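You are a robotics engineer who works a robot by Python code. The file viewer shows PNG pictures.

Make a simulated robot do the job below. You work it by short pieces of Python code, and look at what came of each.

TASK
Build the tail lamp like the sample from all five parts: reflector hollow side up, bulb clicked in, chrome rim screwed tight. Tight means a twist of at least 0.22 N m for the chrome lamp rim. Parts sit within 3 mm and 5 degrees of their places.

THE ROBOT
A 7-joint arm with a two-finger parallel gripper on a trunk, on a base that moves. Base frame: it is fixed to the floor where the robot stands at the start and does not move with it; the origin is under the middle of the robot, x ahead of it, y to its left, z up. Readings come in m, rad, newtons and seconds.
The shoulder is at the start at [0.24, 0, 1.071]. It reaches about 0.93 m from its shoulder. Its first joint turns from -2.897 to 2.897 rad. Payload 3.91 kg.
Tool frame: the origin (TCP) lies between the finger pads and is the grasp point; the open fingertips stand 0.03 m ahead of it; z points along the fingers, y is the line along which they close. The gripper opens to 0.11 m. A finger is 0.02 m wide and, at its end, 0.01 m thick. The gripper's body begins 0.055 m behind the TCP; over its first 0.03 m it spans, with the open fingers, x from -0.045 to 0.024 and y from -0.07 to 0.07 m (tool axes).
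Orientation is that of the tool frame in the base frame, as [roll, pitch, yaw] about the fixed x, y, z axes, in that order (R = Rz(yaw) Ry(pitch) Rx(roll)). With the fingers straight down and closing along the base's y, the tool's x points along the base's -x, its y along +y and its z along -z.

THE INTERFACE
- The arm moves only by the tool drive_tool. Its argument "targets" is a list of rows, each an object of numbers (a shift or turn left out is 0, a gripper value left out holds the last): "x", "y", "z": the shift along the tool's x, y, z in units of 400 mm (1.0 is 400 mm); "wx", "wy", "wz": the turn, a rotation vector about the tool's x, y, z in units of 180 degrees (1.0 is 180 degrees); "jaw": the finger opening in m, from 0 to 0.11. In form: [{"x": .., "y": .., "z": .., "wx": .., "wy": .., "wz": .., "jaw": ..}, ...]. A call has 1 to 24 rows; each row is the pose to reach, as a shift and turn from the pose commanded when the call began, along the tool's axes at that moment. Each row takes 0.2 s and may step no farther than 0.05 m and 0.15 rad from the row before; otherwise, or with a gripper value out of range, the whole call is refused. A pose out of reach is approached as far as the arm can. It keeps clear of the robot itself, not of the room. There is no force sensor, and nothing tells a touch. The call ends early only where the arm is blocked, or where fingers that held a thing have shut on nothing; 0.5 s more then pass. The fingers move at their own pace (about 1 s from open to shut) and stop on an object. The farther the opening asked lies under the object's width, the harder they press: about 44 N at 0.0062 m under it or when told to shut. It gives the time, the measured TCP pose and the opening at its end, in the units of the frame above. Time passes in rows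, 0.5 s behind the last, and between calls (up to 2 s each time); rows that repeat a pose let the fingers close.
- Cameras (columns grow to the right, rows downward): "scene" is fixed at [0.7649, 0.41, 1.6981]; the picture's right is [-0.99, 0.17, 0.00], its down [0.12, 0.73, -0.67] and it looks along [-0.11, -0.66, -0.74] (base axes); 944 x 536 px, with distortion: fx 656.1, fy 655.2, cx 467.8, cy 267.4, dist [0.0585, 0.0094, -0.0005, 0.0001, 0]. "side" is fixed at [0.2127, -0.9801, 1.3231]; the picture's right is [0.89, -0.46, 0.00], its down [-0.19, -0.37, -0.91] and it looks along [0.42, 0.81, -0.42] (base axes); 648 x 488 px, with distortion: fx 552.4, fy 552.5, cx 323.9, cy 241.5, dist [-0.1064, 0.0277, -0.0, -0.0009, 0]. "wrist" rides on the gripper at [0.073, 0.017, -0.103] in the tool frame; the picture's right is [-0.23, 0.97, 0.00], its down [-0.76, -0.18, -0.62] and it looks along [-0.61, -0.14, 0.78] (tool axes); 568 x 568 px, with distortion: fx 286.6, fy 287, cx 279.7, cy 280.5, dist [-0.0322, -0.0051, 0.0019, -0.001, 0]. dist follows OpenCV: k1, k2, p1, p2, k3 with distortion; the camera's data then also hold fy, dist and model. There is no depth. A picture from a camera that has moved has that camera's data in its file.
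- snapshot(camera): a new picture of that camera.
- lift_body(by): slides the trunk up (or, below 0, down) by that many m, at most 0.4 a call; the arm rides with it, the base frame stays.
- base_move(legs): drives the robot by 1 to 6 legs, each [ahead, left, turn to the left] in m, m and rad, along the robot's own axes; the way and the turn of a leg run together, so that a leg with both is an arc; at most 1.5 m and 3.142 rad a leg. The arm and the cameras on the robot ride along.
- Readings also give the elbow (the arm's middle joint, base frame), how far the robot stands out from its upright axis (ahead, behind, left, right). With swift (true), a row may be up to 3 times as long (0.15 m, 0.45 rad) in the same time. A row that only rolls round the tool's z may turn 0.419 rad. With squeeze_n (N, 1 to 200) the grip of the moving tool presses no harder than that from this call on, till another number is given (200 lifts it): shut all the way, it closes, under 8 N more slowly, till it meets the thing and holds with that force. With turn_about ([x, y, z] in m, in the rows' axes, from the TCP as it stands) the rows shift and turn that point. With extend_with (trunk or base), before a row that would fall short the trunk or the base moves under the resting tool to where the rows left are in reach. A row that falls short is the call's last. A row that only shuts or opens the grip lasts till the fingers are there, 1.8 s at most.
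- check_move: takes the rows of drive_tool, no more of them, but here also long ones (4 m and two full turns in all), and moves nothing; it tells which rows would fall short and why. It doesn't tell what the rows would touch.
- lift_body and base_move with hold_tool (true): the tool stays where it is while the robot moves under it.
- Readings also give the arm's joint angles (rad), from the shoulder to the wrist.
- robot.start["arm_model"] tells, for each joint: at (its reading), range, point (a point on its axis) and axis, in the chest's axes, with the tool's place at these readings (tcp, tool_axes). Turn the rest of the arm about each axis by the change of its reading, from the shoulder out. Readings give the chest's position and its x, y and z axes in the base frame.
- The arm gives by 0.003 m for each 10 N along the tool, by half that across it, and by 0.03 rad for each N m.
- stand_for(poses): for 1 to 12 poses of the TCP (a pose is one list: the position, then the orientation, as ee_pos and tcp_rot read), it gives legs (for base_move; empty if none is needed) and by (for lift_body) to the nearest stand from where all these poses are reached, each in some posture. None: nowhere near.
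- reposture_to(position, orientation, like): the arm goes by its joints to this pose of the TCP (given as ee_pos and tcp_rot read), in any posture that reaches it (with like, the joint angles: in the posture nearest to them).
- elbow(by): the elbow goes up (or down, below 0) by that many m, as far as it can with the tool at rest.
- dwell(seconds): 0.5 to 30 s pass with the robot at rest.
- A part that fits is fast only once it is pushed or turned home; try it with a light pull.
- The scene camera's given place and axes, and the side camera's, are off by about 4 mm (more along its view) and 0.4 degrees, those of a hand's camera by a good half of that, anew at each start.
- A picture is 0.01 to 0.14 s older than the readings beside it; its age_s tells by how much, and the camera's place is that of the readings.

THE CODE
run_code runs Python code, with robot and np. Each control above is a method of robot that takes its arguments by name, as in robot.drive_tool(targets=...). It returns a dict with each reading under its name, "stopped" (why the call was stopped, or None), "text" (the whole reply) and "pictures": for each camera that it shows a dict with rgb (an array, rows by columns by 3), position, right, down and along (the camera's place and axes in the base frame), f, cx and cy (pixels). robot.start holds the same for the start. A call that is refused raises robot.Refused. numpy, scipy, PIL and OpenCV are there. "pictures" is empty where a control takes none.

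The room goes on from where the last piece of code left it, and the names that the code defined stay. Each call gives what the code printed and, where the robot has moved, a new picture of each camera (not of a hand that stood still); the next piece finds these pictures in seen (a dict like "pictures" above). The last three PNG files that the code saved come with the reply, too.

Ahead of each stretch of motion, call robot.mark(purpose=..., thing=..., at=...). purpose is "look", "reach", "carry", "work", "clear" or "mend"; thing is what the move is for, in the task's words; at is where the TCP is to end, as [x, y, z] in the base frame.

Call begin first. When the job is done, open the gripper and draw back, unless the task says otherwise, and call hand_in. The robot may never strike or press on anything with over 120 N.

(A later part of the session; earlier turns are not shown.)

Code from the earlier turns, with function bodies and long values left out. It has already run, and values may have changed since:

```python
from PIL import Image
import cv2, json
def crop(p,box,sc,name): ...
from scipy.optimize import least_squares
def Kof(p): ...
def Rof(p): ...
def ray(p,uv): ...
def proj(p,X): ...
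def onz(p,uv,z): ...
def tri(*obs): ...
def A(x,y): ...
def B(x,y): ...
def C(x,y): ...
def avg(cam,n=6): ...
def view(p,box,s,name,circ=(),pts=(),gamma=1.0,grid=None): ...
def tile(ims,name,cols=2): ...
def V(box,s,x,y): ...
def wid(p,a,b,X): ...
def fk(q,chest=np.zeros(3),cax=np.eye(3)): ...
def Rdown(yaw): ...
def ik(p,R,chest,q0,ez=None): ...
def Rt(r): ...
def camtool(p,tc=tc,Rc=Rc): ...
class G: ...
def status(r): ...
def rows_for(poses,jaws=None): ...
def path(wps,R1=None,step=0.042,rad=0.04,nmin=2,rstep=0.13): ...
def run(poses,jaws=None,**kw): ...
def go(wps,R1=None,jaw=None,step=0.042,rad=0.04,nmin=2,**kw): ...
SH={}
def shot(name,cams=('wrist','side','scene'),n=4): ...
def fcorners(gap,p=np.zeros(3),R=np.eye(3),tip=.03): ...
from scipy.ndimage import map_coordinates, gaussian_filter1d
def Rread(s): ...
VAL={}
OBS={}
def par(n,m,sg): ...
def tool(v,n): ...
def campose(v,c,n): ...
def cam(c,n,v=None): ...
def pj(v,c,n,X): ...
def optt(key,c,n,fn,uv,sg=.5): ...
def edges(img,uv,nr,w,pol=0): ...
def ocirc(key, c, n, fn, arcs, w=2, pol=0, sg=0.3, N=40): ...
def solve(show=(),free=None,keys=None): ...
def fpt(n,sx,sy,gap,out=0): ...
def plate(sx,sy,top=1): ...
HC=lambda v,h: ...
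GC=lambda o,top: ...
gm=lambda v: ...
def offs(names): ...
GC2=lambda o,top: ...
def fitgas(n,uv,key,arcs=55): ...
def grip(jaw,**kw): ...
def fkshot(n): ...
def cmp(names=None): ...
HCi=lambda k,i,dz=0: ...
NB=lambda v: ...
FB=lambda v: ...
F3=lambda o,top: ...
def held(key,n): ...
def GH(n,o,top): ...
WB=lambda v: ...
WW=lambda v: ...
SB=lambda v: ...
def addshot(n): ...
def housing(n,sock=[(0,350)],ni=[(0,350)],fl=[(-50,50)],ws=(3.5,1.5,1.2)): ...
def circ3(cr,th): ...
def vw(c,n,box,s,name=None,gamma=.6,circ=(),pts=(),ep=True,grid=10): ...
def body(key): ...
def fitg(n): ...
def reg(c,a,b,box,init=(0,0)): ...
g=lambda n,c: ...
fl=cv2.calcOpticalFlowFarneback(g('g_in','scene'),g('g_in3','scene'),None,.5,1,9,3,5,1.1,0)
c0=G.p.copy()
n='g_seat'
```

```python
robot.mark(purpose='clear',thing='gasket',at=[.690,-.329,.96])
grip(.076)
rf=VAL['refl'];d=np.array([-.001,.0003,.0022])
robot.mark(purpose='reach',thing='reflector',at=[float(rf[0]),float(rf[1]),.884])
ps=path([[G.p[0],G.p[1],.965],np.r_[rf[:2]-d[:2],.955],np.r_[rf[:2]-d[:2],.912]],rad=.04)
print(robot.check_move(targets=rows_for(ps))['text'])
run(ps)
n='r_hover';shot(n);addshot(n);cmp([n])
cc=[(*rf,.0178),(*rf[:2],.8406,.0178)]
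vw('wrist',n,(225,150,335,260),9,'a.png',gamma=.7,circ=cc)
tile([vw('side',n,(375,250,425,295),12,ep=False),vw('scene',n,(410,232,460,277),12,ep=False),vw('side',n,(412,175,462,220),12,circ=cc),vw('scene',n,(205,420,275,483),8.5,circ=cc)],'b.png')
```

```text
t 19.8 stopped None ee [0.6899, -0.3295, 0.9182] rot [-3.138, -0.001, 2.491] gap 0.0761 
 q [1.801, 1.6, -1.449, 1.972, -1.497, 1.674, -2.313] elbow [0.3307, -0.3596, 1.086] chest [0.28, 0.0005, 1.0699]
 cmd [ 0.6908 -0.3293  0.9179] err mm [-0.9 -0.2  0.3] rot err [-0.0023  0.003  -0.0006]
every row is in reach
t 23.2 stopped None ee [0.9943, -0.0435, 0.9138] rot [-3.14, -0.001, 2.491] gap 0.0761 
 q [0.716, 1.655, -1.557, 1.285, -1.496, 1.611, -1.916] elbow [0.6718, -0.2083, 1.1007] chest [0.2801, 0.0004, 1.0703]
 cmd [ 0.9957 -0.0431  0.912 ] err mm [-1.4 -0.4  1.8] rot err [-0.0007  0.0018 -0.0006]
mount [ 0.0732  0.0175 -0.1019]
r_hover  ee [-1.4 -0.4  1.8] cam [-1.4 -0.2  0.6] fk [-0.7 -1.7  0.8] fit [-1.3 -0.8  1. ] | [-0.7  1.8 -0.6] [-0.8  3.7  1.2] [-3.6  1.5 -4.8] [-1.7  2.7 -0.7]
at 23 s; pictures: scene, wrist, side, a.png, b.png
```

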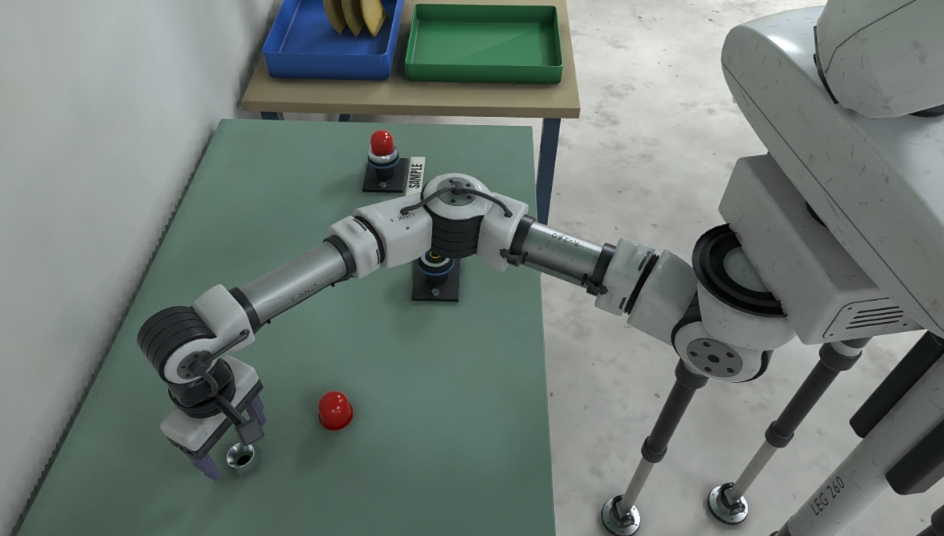

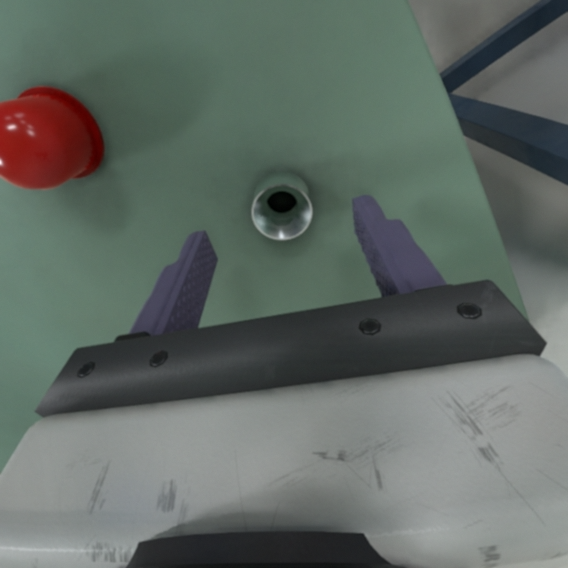

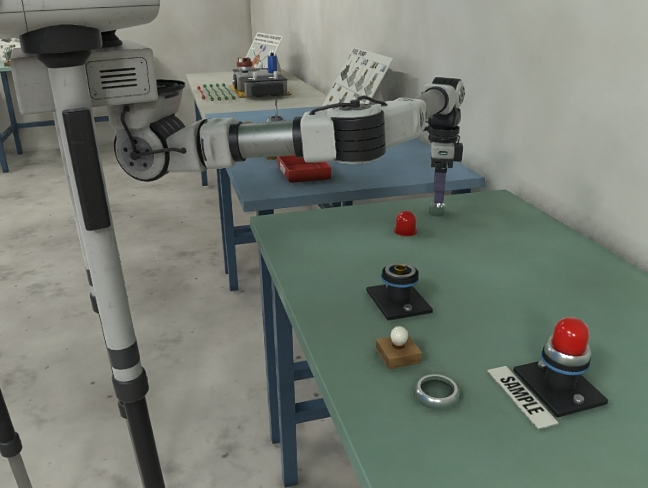

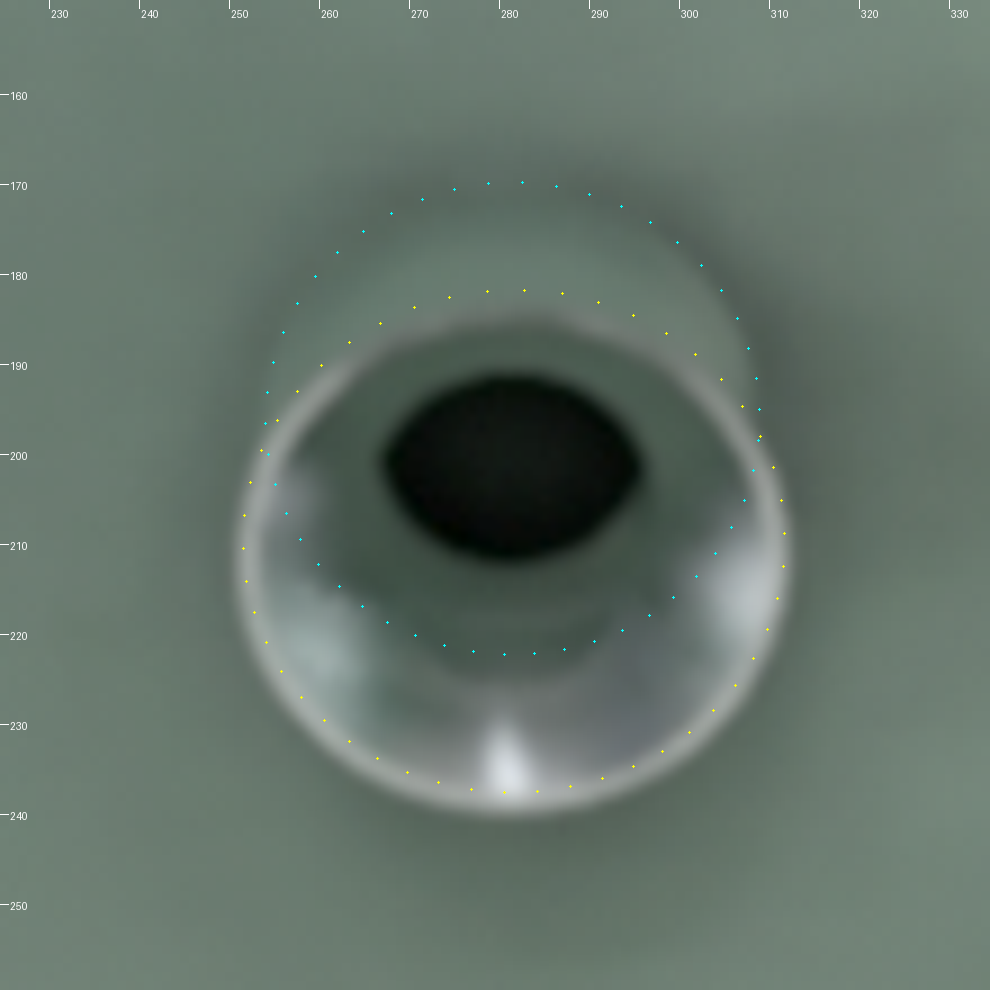

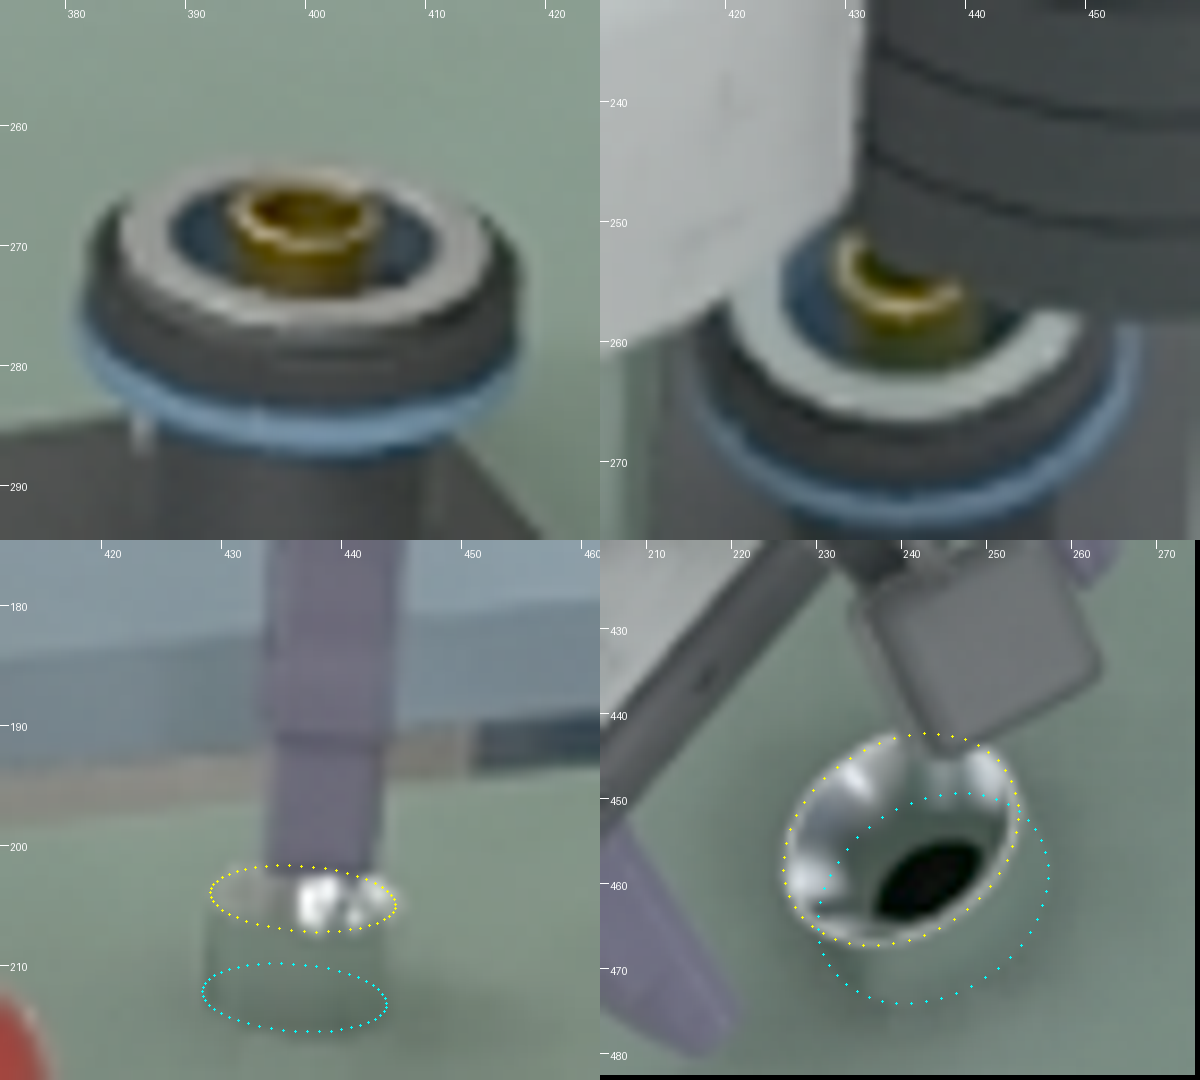

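```python
n='r_hover'
for k in [k for k in OBS if k[0]=='rf']: OBS.pop(k)
par('rfd',[.018,.0105,.012],[.001,.001,.004])
RT=lambda v:(*v['refl'],v['rfd'][0]);RB1=lambda v:(*v['refl'][:2],v['zt'][0]+v['rfd'][2],v['rfd'][1]);RB0=lambda v:(*v['refl'][:2],v['zt'][0],v['rfd'][1])
optt('rf','scene','start','refl',(240,454.6),.4);optt('rf','side','start','refl',(436.6,204.4),.5);optt('rf','wrist',n,'refl',(281.4,212.6),.8)
fr=['refl','rfd','T'+n];ky=lambda:[k for k in OBS if k[0].startswith('rf')]
solve(free=fr,keys=ky())
for w in(2,1.3):
    ocirc('rft','wrist',n,RT,[(35,325)],w,-1);ocirc('rfb1','wrist',n,RB1,[(-45,45)],w+1,1);ocirc('rfb0','wrist',n,RB0,[(135,225)],w+1,1)
    ocirc('rfb0','scene','start',RB0,[(140,220)],w,1)
    solve(free=fr,keys=ky())
solve(['zt','refl','rfd','H','neck','sock','well','mount']);cmp([n])
vw('wrist',n,(235,160,325,250),8,'a.png',gamma=.7,circ=[f(VAL) for f in(RT,RB1,RB0)])
X,e=tri((cam('scene','start'),(335.3,414)),(cam('side','start'),(405,231)));print(X,e)
vw('wrist',n,(0,70,130,200),7,'b.png',gamma=.7,circ=[(*X[:2],.8406,.0248),(*X[:2],.8436,.0248),(*X[:2],.872,.021)])
```

```text
bad: []
bad: []
bad: []
zt [0.8405] +-mm [0.48]
refl [ 0.9949 -0.0432  0.862 ] +-mm [0.55 0.56 0.83]
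rfd [0.0181 0.0098 0.012 ] +-mm [0.14 0.28 1.6 ]
H [ 0.6892 -0.329 ] +-mm [0.28 0.3 ]
neck [0.0592 0.025  0.0185] +-mm [0.3  0.11 0.05]
sock [0.0632 0.0098 0.0077] +-mm [0.31 0.04 0.04]
well [0.0484] +-mm [0.36]
mount [-0.0002 -0.0003 -0.0027  0.     -0.003   0.001 ] +-mm [0.33 0.21 0.51 1.14 1.76 1.1 ]
bad: [(('gi1', 'wrist', 'g_down'), 1.3), (('gi1', 'wrist', 'g_down2'), 1.2), (('go0', 'wrist', 'g_over'), 1.2)]
r_hover  ee [-1.4 -0.4  1.8] cam [-1.4 -0.2  0.6] fk [-0.7 -1.7  0.8] fit [-1.4 -0.6  0.9] | [-0.7  1.8 -0.6] [-0.8  3.7  1.2] [-3.6  1.5 -4.8] [-1.6  2.6 -0.7]
[ 0.8699 -0.0948  0.8398] [0.0004, 0.0004]
at 23 s; pictures: a.png, b.png
```

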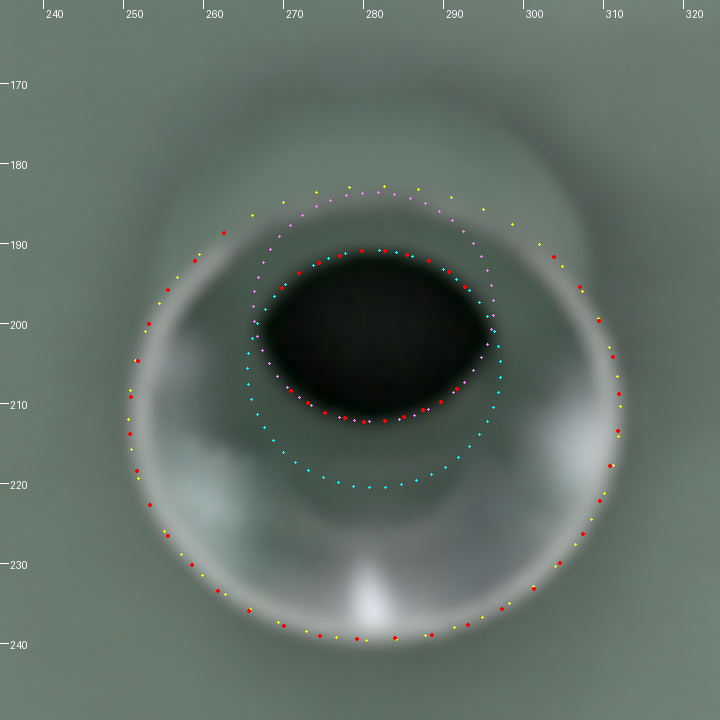

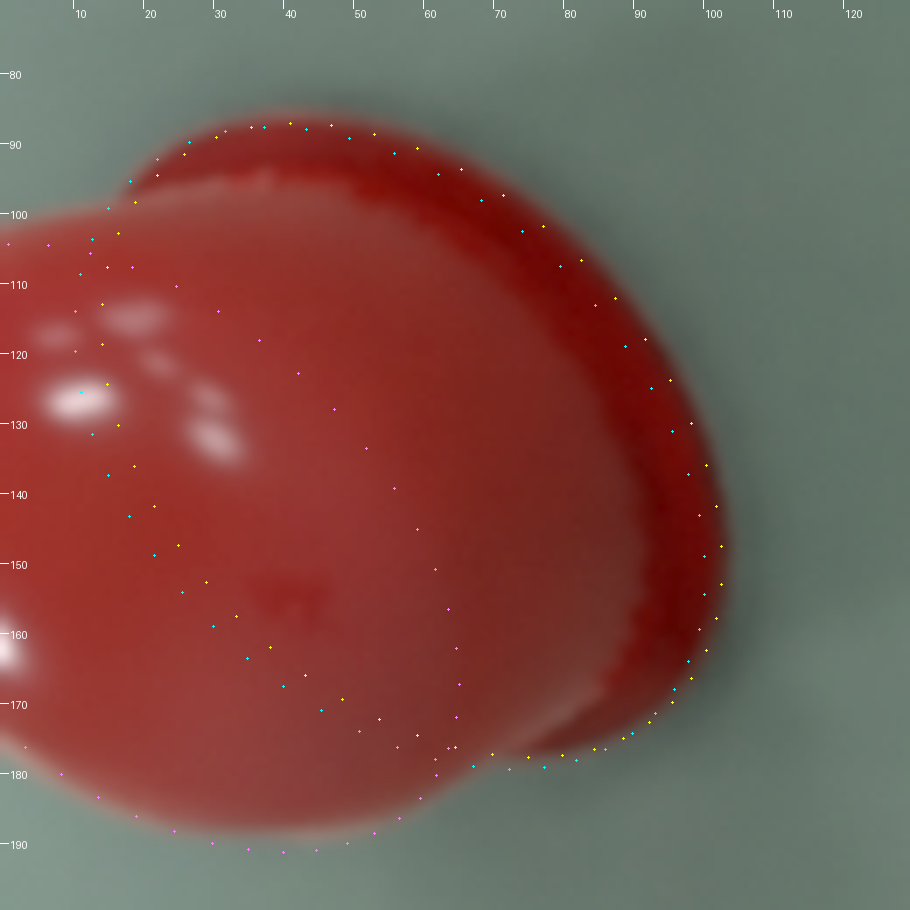

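```python
tg=np.r_[VAL['refl'][:2],.884]
go([G.p+tg-tool(VAL,'r_hover')[0]],jaw=.06,step=.016)
n='r_down';shot(n);addshot(n)
for w in(3,1.5):
    ocirc('rft','wrist',n,RT,[(35,325)],w,-1);ocirc('rfb1','wrist',n,RB1,[(-40,40)],w,1);ocirc('rfb0','wrist',n,RB0,[(140,220)],w,1)
    solve(free=['T'+n],keys=[k for k in OBS if k[2]==n])
cmp([n]);p,R=tool(VAL,n);print(p,'refl in tool',R.T@(VAL['refl']-p))
vw('wrist',n,(205,170,355,290),6,'a.png',gamma=.7,circ=[f(VAL) for f in(RT,)])
```

```text
t 24.3 stopped None ee [0.9936, -0.0432, 0.8841] rot [-3.14, 0.0, 2.49] gap 0.0604 
 q [0.717, 1.618, -1.587, 1.292, -1.522, 1.573, -1.913] elbow [0.6724, -0.2106, 1.0852] chest [0.28, 0.0005, 1.0703]
 cmd [ 0.9962 -0.0426  0.8831] err mm [-2.6 -0.6  1. ] rot err [-0.0013  0.001  -0.0016]
mount [ 0.0718  0.0179 -0.1028]
bad: []
bad: []
r_down   ee [-2.6 -0.6  1. ] cam [-1.1 -1.   0.8] fk [-1.3 -1.8  0.3] fit [-1.8 -1.4  0.5] | [-1.3  1.  -1.6] [-1.4  1.7  1.1] [-3.5  3.3 -4.1] [-1.7  2.7 -0.9]
[ 0.9945 -0.044   0.8836] refl in tool [0.0001 0.001  0.0216]
at 24 s; pictures: scene, wrist, side, a.png
```

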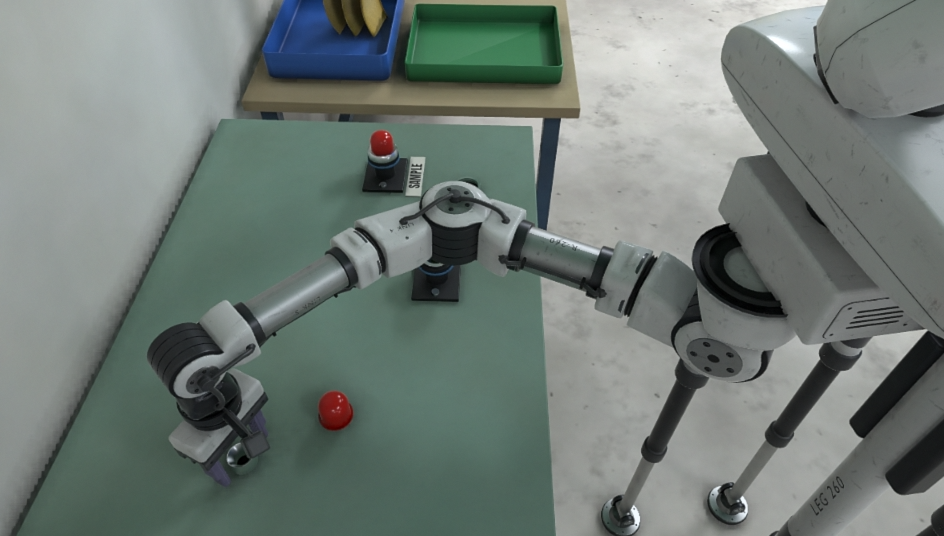

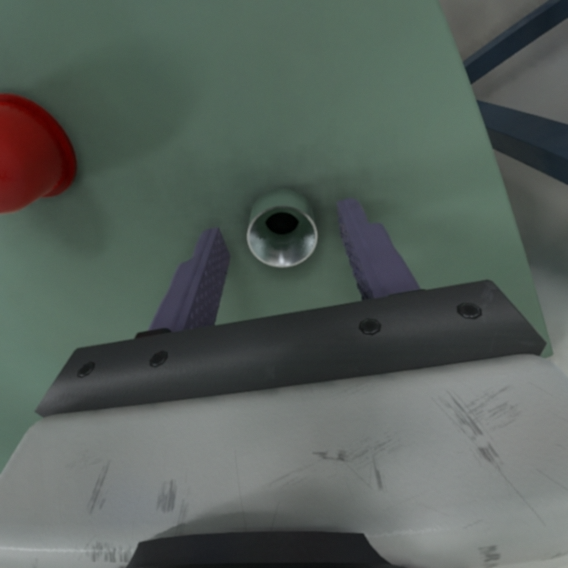

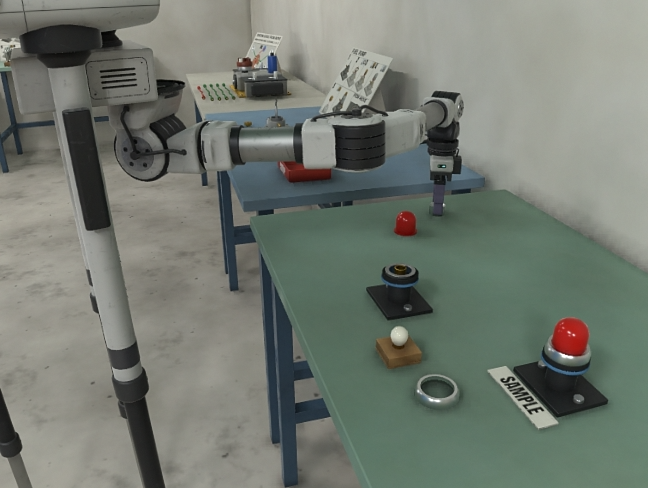

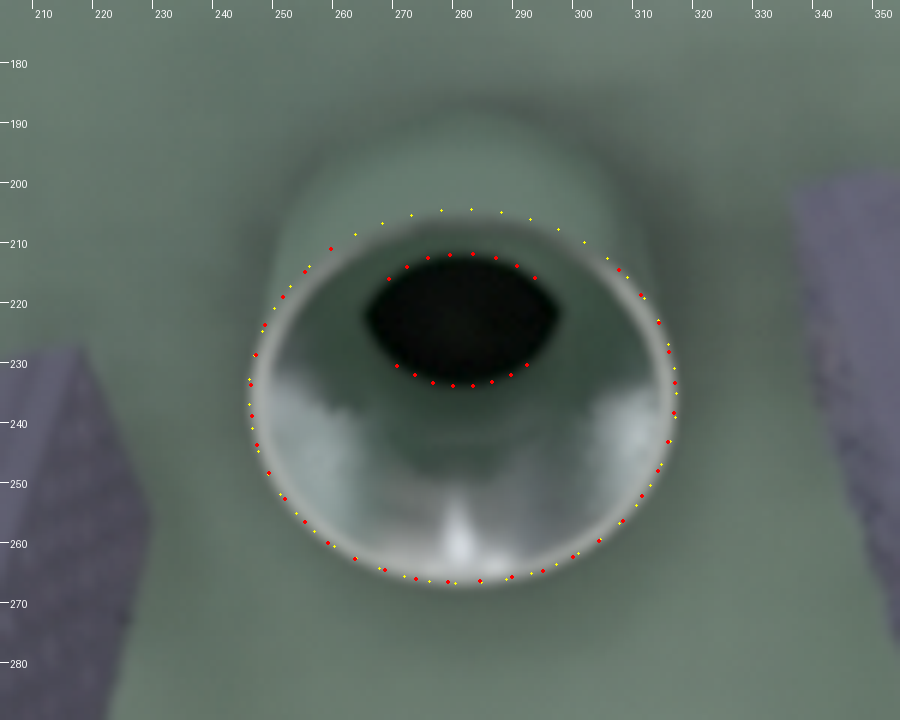

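```python
r=grip(0,squeeze_n=16)
shot('r_grip');addshot('r_grip')
if 0.031<r['finger_gap']<0.038:
    H=VAL['H'];dH=np.array([-.0022,0,.0009])
    robot.mark(purpose='carry',thing='reflector',at=[*H.tolist(),.932])
    go([[G.p[0],G.p[1],.965],np.r_[H,.978]-dH,np.r_[H,.951]-dH],rad=.06)
    n='r_over';shot(n);addshot(n);cmp([n])
    hc=[f(VAL) for f in(HCi('neck',2),HCi('neck',1),FB)]
    vw('wrist',n,(205,135,355,285),7,'a.png',circ=hc)
    tile([vw('side',n,(372,232,428,292),12,circ=hc),vw('scene',n,(407,220,463,280),12,circ=hc)],'b.png')
```

```text
t 26.7 stopped None ee [0.9933, -0.0426, 0.8841] rot [-3.14, 0.0, 2.49] gap 0.0351 
 q [0.717, 1.618, -1.585, 1.292, -1.522, 1.573, -1.913] elbow [0.6719, -0.2073, 1.0848] chest [0.28, 0.0005, 1.0703]
 cmd [ 0.9962 -0.0426  0.8831] err mm [-2.9 -0.   1. ] rot err [-0.0013  0.001  -0.0016]
mount [ 0.0719  0.0181 -0.1034]
t 30.1 stopped None ee [0.6904, -0.3281, 0.9507] rot [-3.14, 0.0, 2.49] gap 0.0351 
 q [1.803, 1.682, -1.421, 1.96, -1.412, 1.669, -2.314] elbow [0.3304, -0.3561, 1.1137] chest [0.2801, 0.0004, 1.0697]
 cmd [ 0.6914 -0.329   0.9501] err mm [-1.   0.9  0.6] rot err [-0.0013  0.001  -0.0016]
mount [ 0.0728  0.0166 -0.104 ]
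r_over   ee [-1.   0.9  0.6] cam [-1.2  0.3  1.4] fk [-1.7  0.2  1. ] fit [-1.7  0.6  1. ] | [-1.3  1.  -1.6] [ 0.5  2.6 -0.6] [-2.1  2.5 -4.8] [-1.   2.4 -1.7]
at 30 s; pictures: scene, wrist, side, a.png, b.png
```

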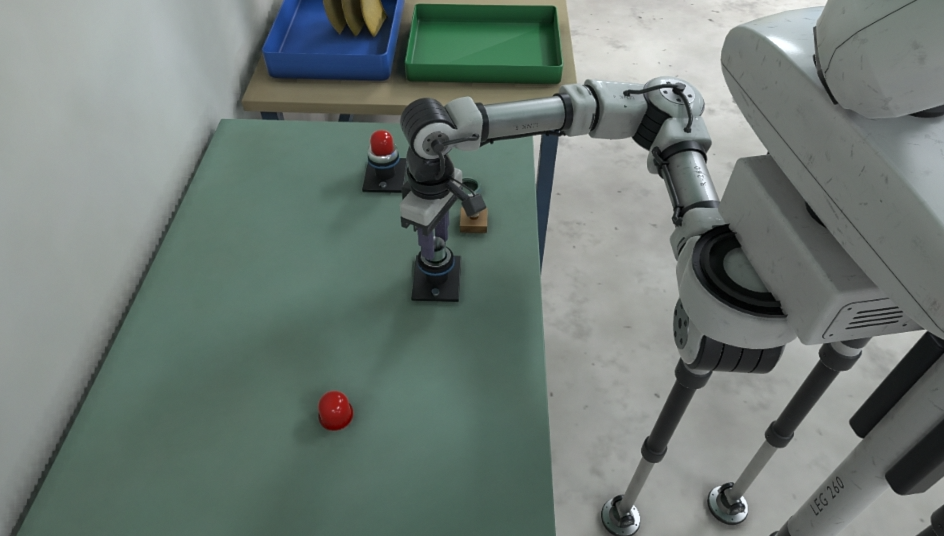

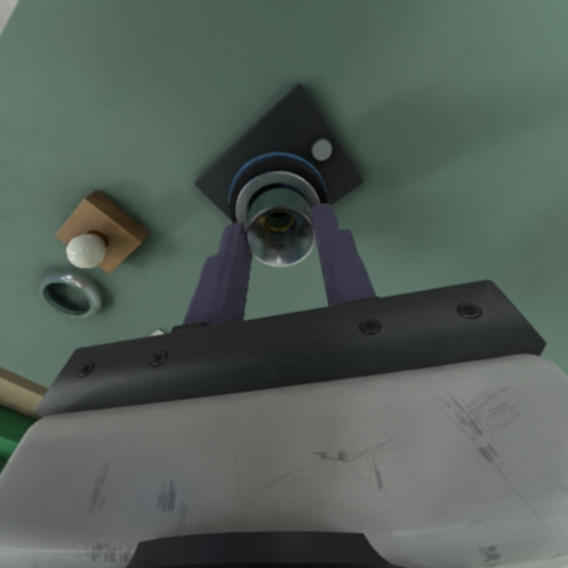

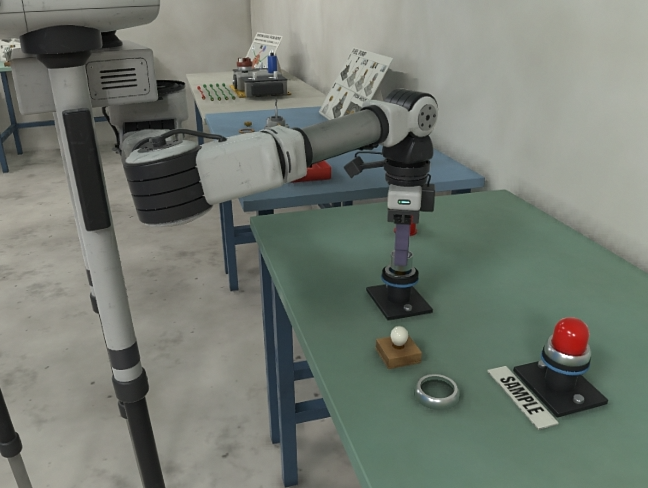

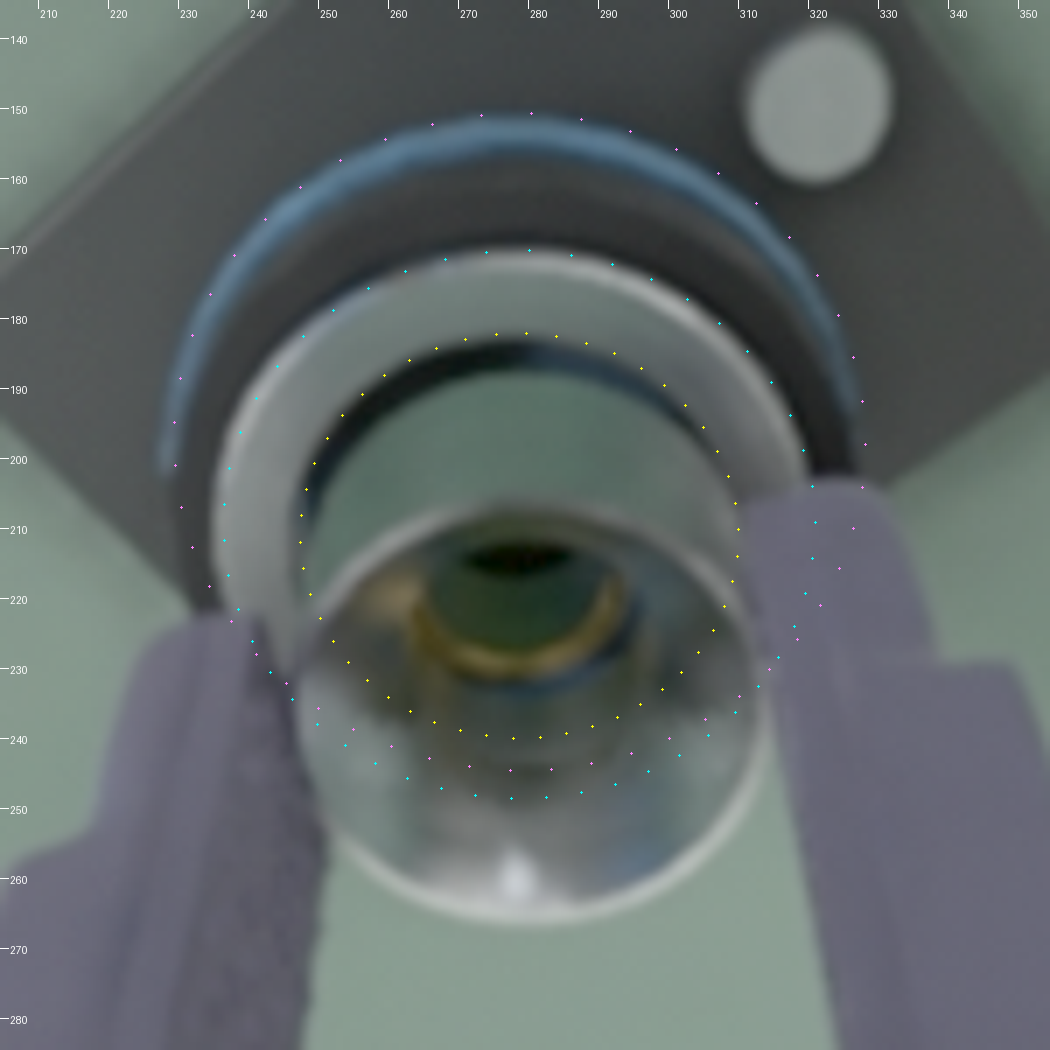

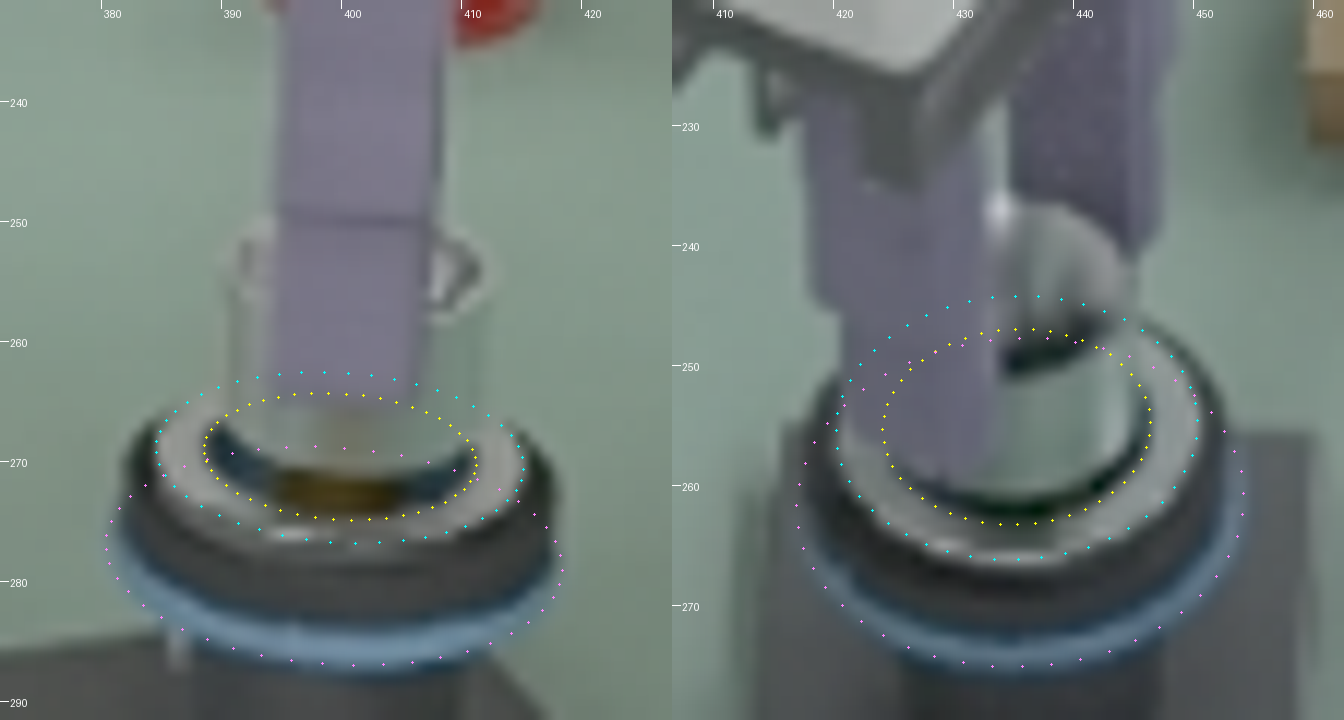

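```python
n='r_over'
def housing(n,sock=[(0,350)],ni=[(0,350)],fl=[(-50,50)],no=None,ws=(3,1.5,1.2),ev=False):
    c='wrist'
    for w in ws:
        if sock: ocirc('so',c,n,HCi('sock',1),sock,w,(-1,-1,0));ocirc('si',c,n,HCi('sock',2),sock,w,(1,1,0))
        if ni: ocirc('ni',c,n,HCi('neck',2),ni,w,1)
        if no: ocirc('no',c,n,HCi('neck',1),no,w,-1)
        if fl: ocirc('flb',c,n,FB,fl,w,(0,0,-1))
        with contextlib.redirect_stdout(io.StringIO()): solve(free=['T'+n],keys=[k for k in OBS if k[2]==n])
import contextlib,io
housing(n,sock=None,ni=[(-70,70)],fl=[(-70,70)],no=[(-80,80)])
housing('g_seat',fl=[(-60,60)],no=[(0,350)],ws=(1.5,))
par('rh',[0,0,.0216],[.001,.0002,.001]);par('rb',.0178,.001)
def RH(n,which):
    def f(v):
        t=held('rh',n)(v);h=v['refl'][2]-v['zt'][0]
        return {'top':(*t,v['rfd'][0]),'bot':(*(t-[0,0,h]),v['rb'][0]),'b0':(*(t-[0,0,h]),v['rfd'][1]),'b1':(*(t-[0,0,h-v['rfd'][2]]),v['rfd'][1])}[which]
    return f
OBS[('rh_table','x','r_grip')]=lambda v:np.array([(held('rh','r_grip')(v)[2]-v['refl'][2])/.0002])
OBS[('same','x','r_grip')]=lambda v:(tool(v,'r_grip')[0]-tool(v,'r_down')[0])/.00015
for w in(2,1.2):
    m='r_grip';ocirc('rft','wrist',m,RH(m,'top'),[(-65,-30),(30,65),(125,235)],w,-1);ocirc('rfb1','wrist',m,RH(m,'b1'),[(-40,40)],w,1);ocirc('rfb0','wrist',m,RH(m,'b0'),[(140,220)],w,1)
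    ocirc('rft','wrist',n,RH(n,'top'),[(-65,-30),(30,65),(125,235)],w,-1);ocirc('rbot','wrist',n,RH(n,'bot'),[(-65,65)],w,-1)
    ocirc('rbot','side',n,RH(n,'bot'),[(-70,70)],1.3,-1);ocirc('rbot','scene',n,RH(n,'bot'),[(0,70)],1.2,-1)
    solve(free=['rh','rb','T'+n,'Tr_grip'],keys=[k for k in OBS if k[2] in(n,m)])
solve(['zt','H','rh','rb','rfd','refl','neck','sock','mount']);cmp([n])
for m in('g_in','g_in3','g_in4'): print(m,VAL['H']-VAL['gp'+m][:2],VAL['gp'+m][2])
print('seat',VAL['H']-held('gh','g_seat')(VAL)[:2])
print('H-held',VAL['H']-held('rh',n)(VAL)[:2],RH(n,'bot')(VAL))
hc=[f(VAL) for f in(HCi('neck',2),RH(n,'top'),RH(n,'bot'))]
vw('wrist',n,(220,145,340,275),7,'a.png',circ=hc)
tile([vw('side',n,(377,242,423,288),14,circ=hc),vw('scene',n,(412,230,458,276),14,circ=hc)],'b.png')
```

```text
bad: []
bad: []
zt [0.8404] +-mm [0.44]
H [ 0.6892 -0.329 ] +-mm [0.26 0.27]
rh [-0.0001 -0.      0.0223] +-mm [0.26 0.1  0.47]
rb [0.0181] +-mm [0.14]
rfd [0.0182 0.0098 0.0117] +-mm [0.07 0.15 0.7 ]
refl [ 0.995  -0.0431  0.862 ] +-mm [0.37 0.37 0.49]
neck [0.0594 0.0251 0.0185] +-mm [0.28 0.07 0.05]
sock [0.0634 0.0098 0.0077] +-mm [0.29 0.04 0.03]
mount [-0.0002 -0.0003 -0.0029 -0.0001 -0.0026  0.0009] +-mm [0.32 0.2  0.48 1.08 1.69 1.08]
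bad: [(('gi1', 'wrist', 'g_down'), 1.3), (('gi1', 'wrist', 'g_down2'), 1.2)]
r_over   ee [-1.   0.9  0.6] cam [-1.2  0.3  1.4] fk [-1.7  0.2  1. ] fit [-1.2  0.7 -0. ] | [-1.3  1.  -1.6] [ 0.5  2.6 -0.6] [-2.1  2.5 -4.8] [-0.5  2.3 -1.7]
g_in [-0.0009  0.0002] 0.9007207134770043
g_in3 [-0.0001 -0.0006] 0.9011644705387056
g_in4 [-0.0007  0.0003] 0.8988935184442425
seat [-0.0005  0.0003]
H-held [-0.001  -0.0007] (np.float64(0.6902118042505401), np.float64(-0.3283471042977147), np.float64(0.9061874344682325), np.float64(0.018051705662105046))
at 30 s; pictures: a.png, b.png
```

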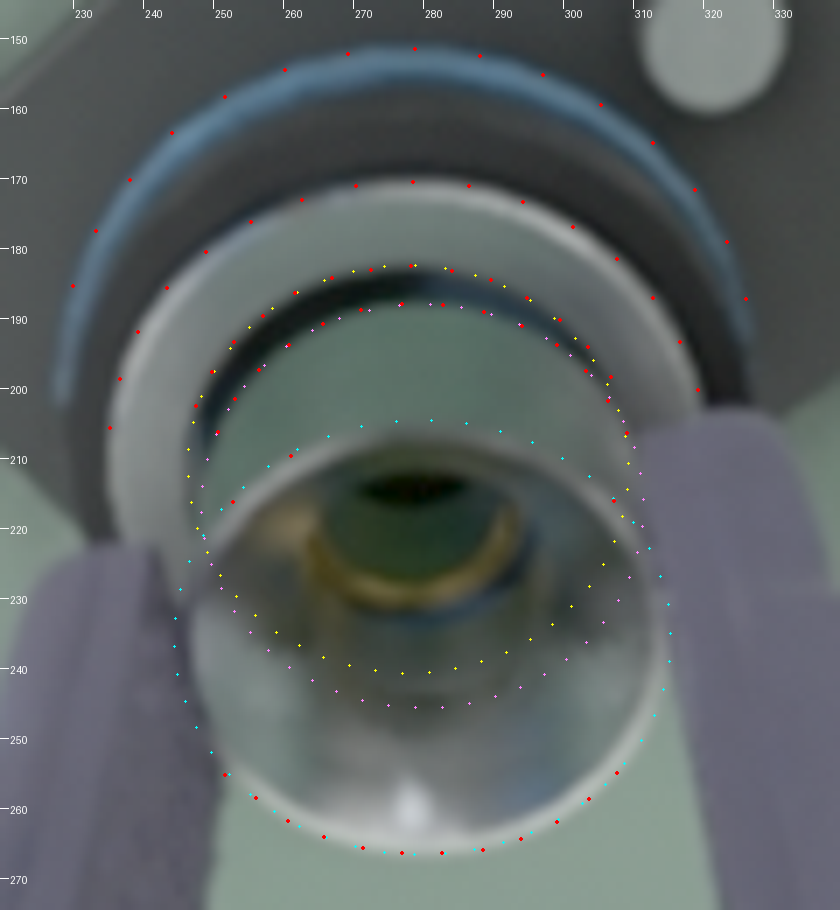

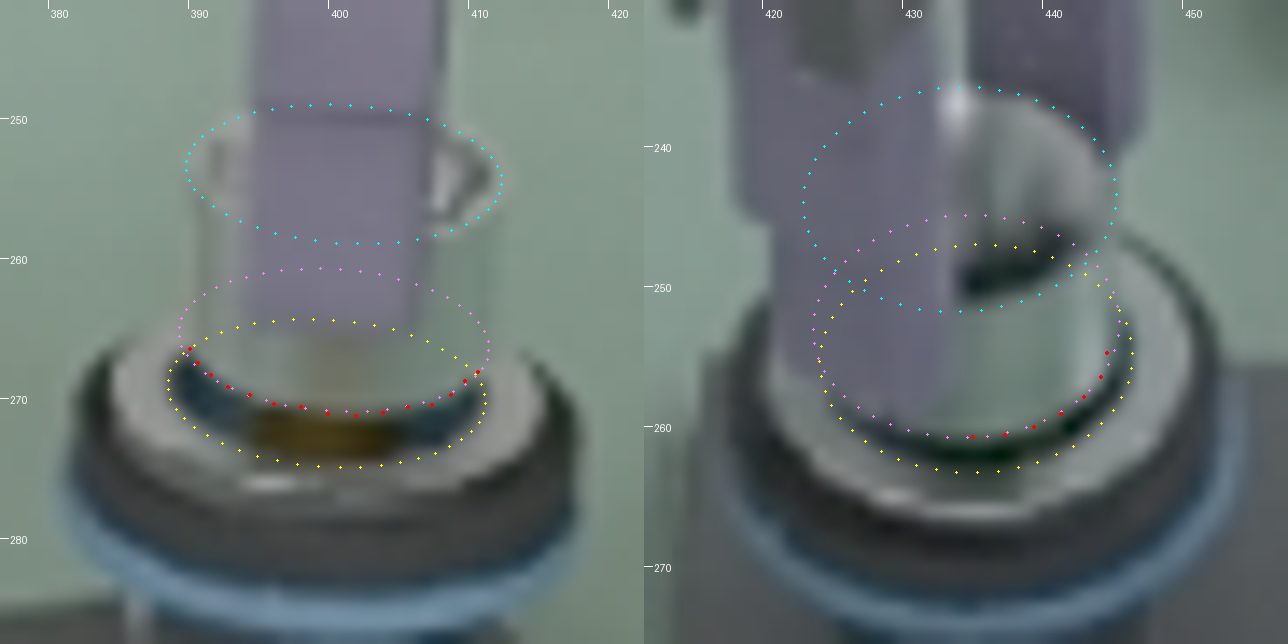

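```python
c0=G.p.copy();dxy=np.array([-.0008,-.0008])
run([(c0+np.r_[dxy,-.0005],G.R),(c0+np.r_[dxy,-.0018],G.R),(c0+np.r_[dxy,-.0042],G.R)])
def rcheck(n):
    shot(n);addshot(n);housing(n,sock=None,ni=None,fl=[(-65,65)],no=[(-65,65)]);cmp([n])
    print('H-held',VAL['H']-held('rh',n)(VAL)[:2],np.array(RH(n,'bot')(VAL)))
    hc=[f(VAL) for f in(HCi('neck',2),RH(n,'top'),RH(n,'bot'))]
    vw('wrist',n,(220,145,340,275),7,'a.png',circ=hc[1:2])
    tile([vw('side',n,(377,242,423,288),14,circ=hc),vw('scene',n,(412,230,458,276),14,circ=hc)],'b.png')
rcheck('r_in')
```

```text
t 31.0 stopped None ee [0.6883, -0.3287, 0.949] rot [-3.14, 0.0, 2.49] gap 0.0351 
 q [1.806, 1.679, -1.426, 1.962, -1.417, 1.665, -2.318] elbow [0.3302, -0.3554, 1.1134] chest [0.2801, 0.0004, 1.0697]
 cmd [ 0.6906 -0.3298  0.9459] err mm [-2.3  1.1  3.1] rot err [-0.0013  0.001  -0.0016]
mount [ 0.0711  0.0173 -0.1004]
r_in     ee [-2.3  1.1  3.1] cam [-0.8 -0.5  0.5] fk [-1.7  0.2  2.5] fit [-1.7  0.7  2. ] | [-1.3  1.  -1.6] [-2.6  2.9 -2.5] [-2.5  2.2 -2.9] [-1.8  2.4 -1.7]
H-held [0.0003 0.0001] [ 0.6889 -0.3291  0.904   0.0181]
at 31 s; pictures: scene, wrist, side, a.png, b.png
```

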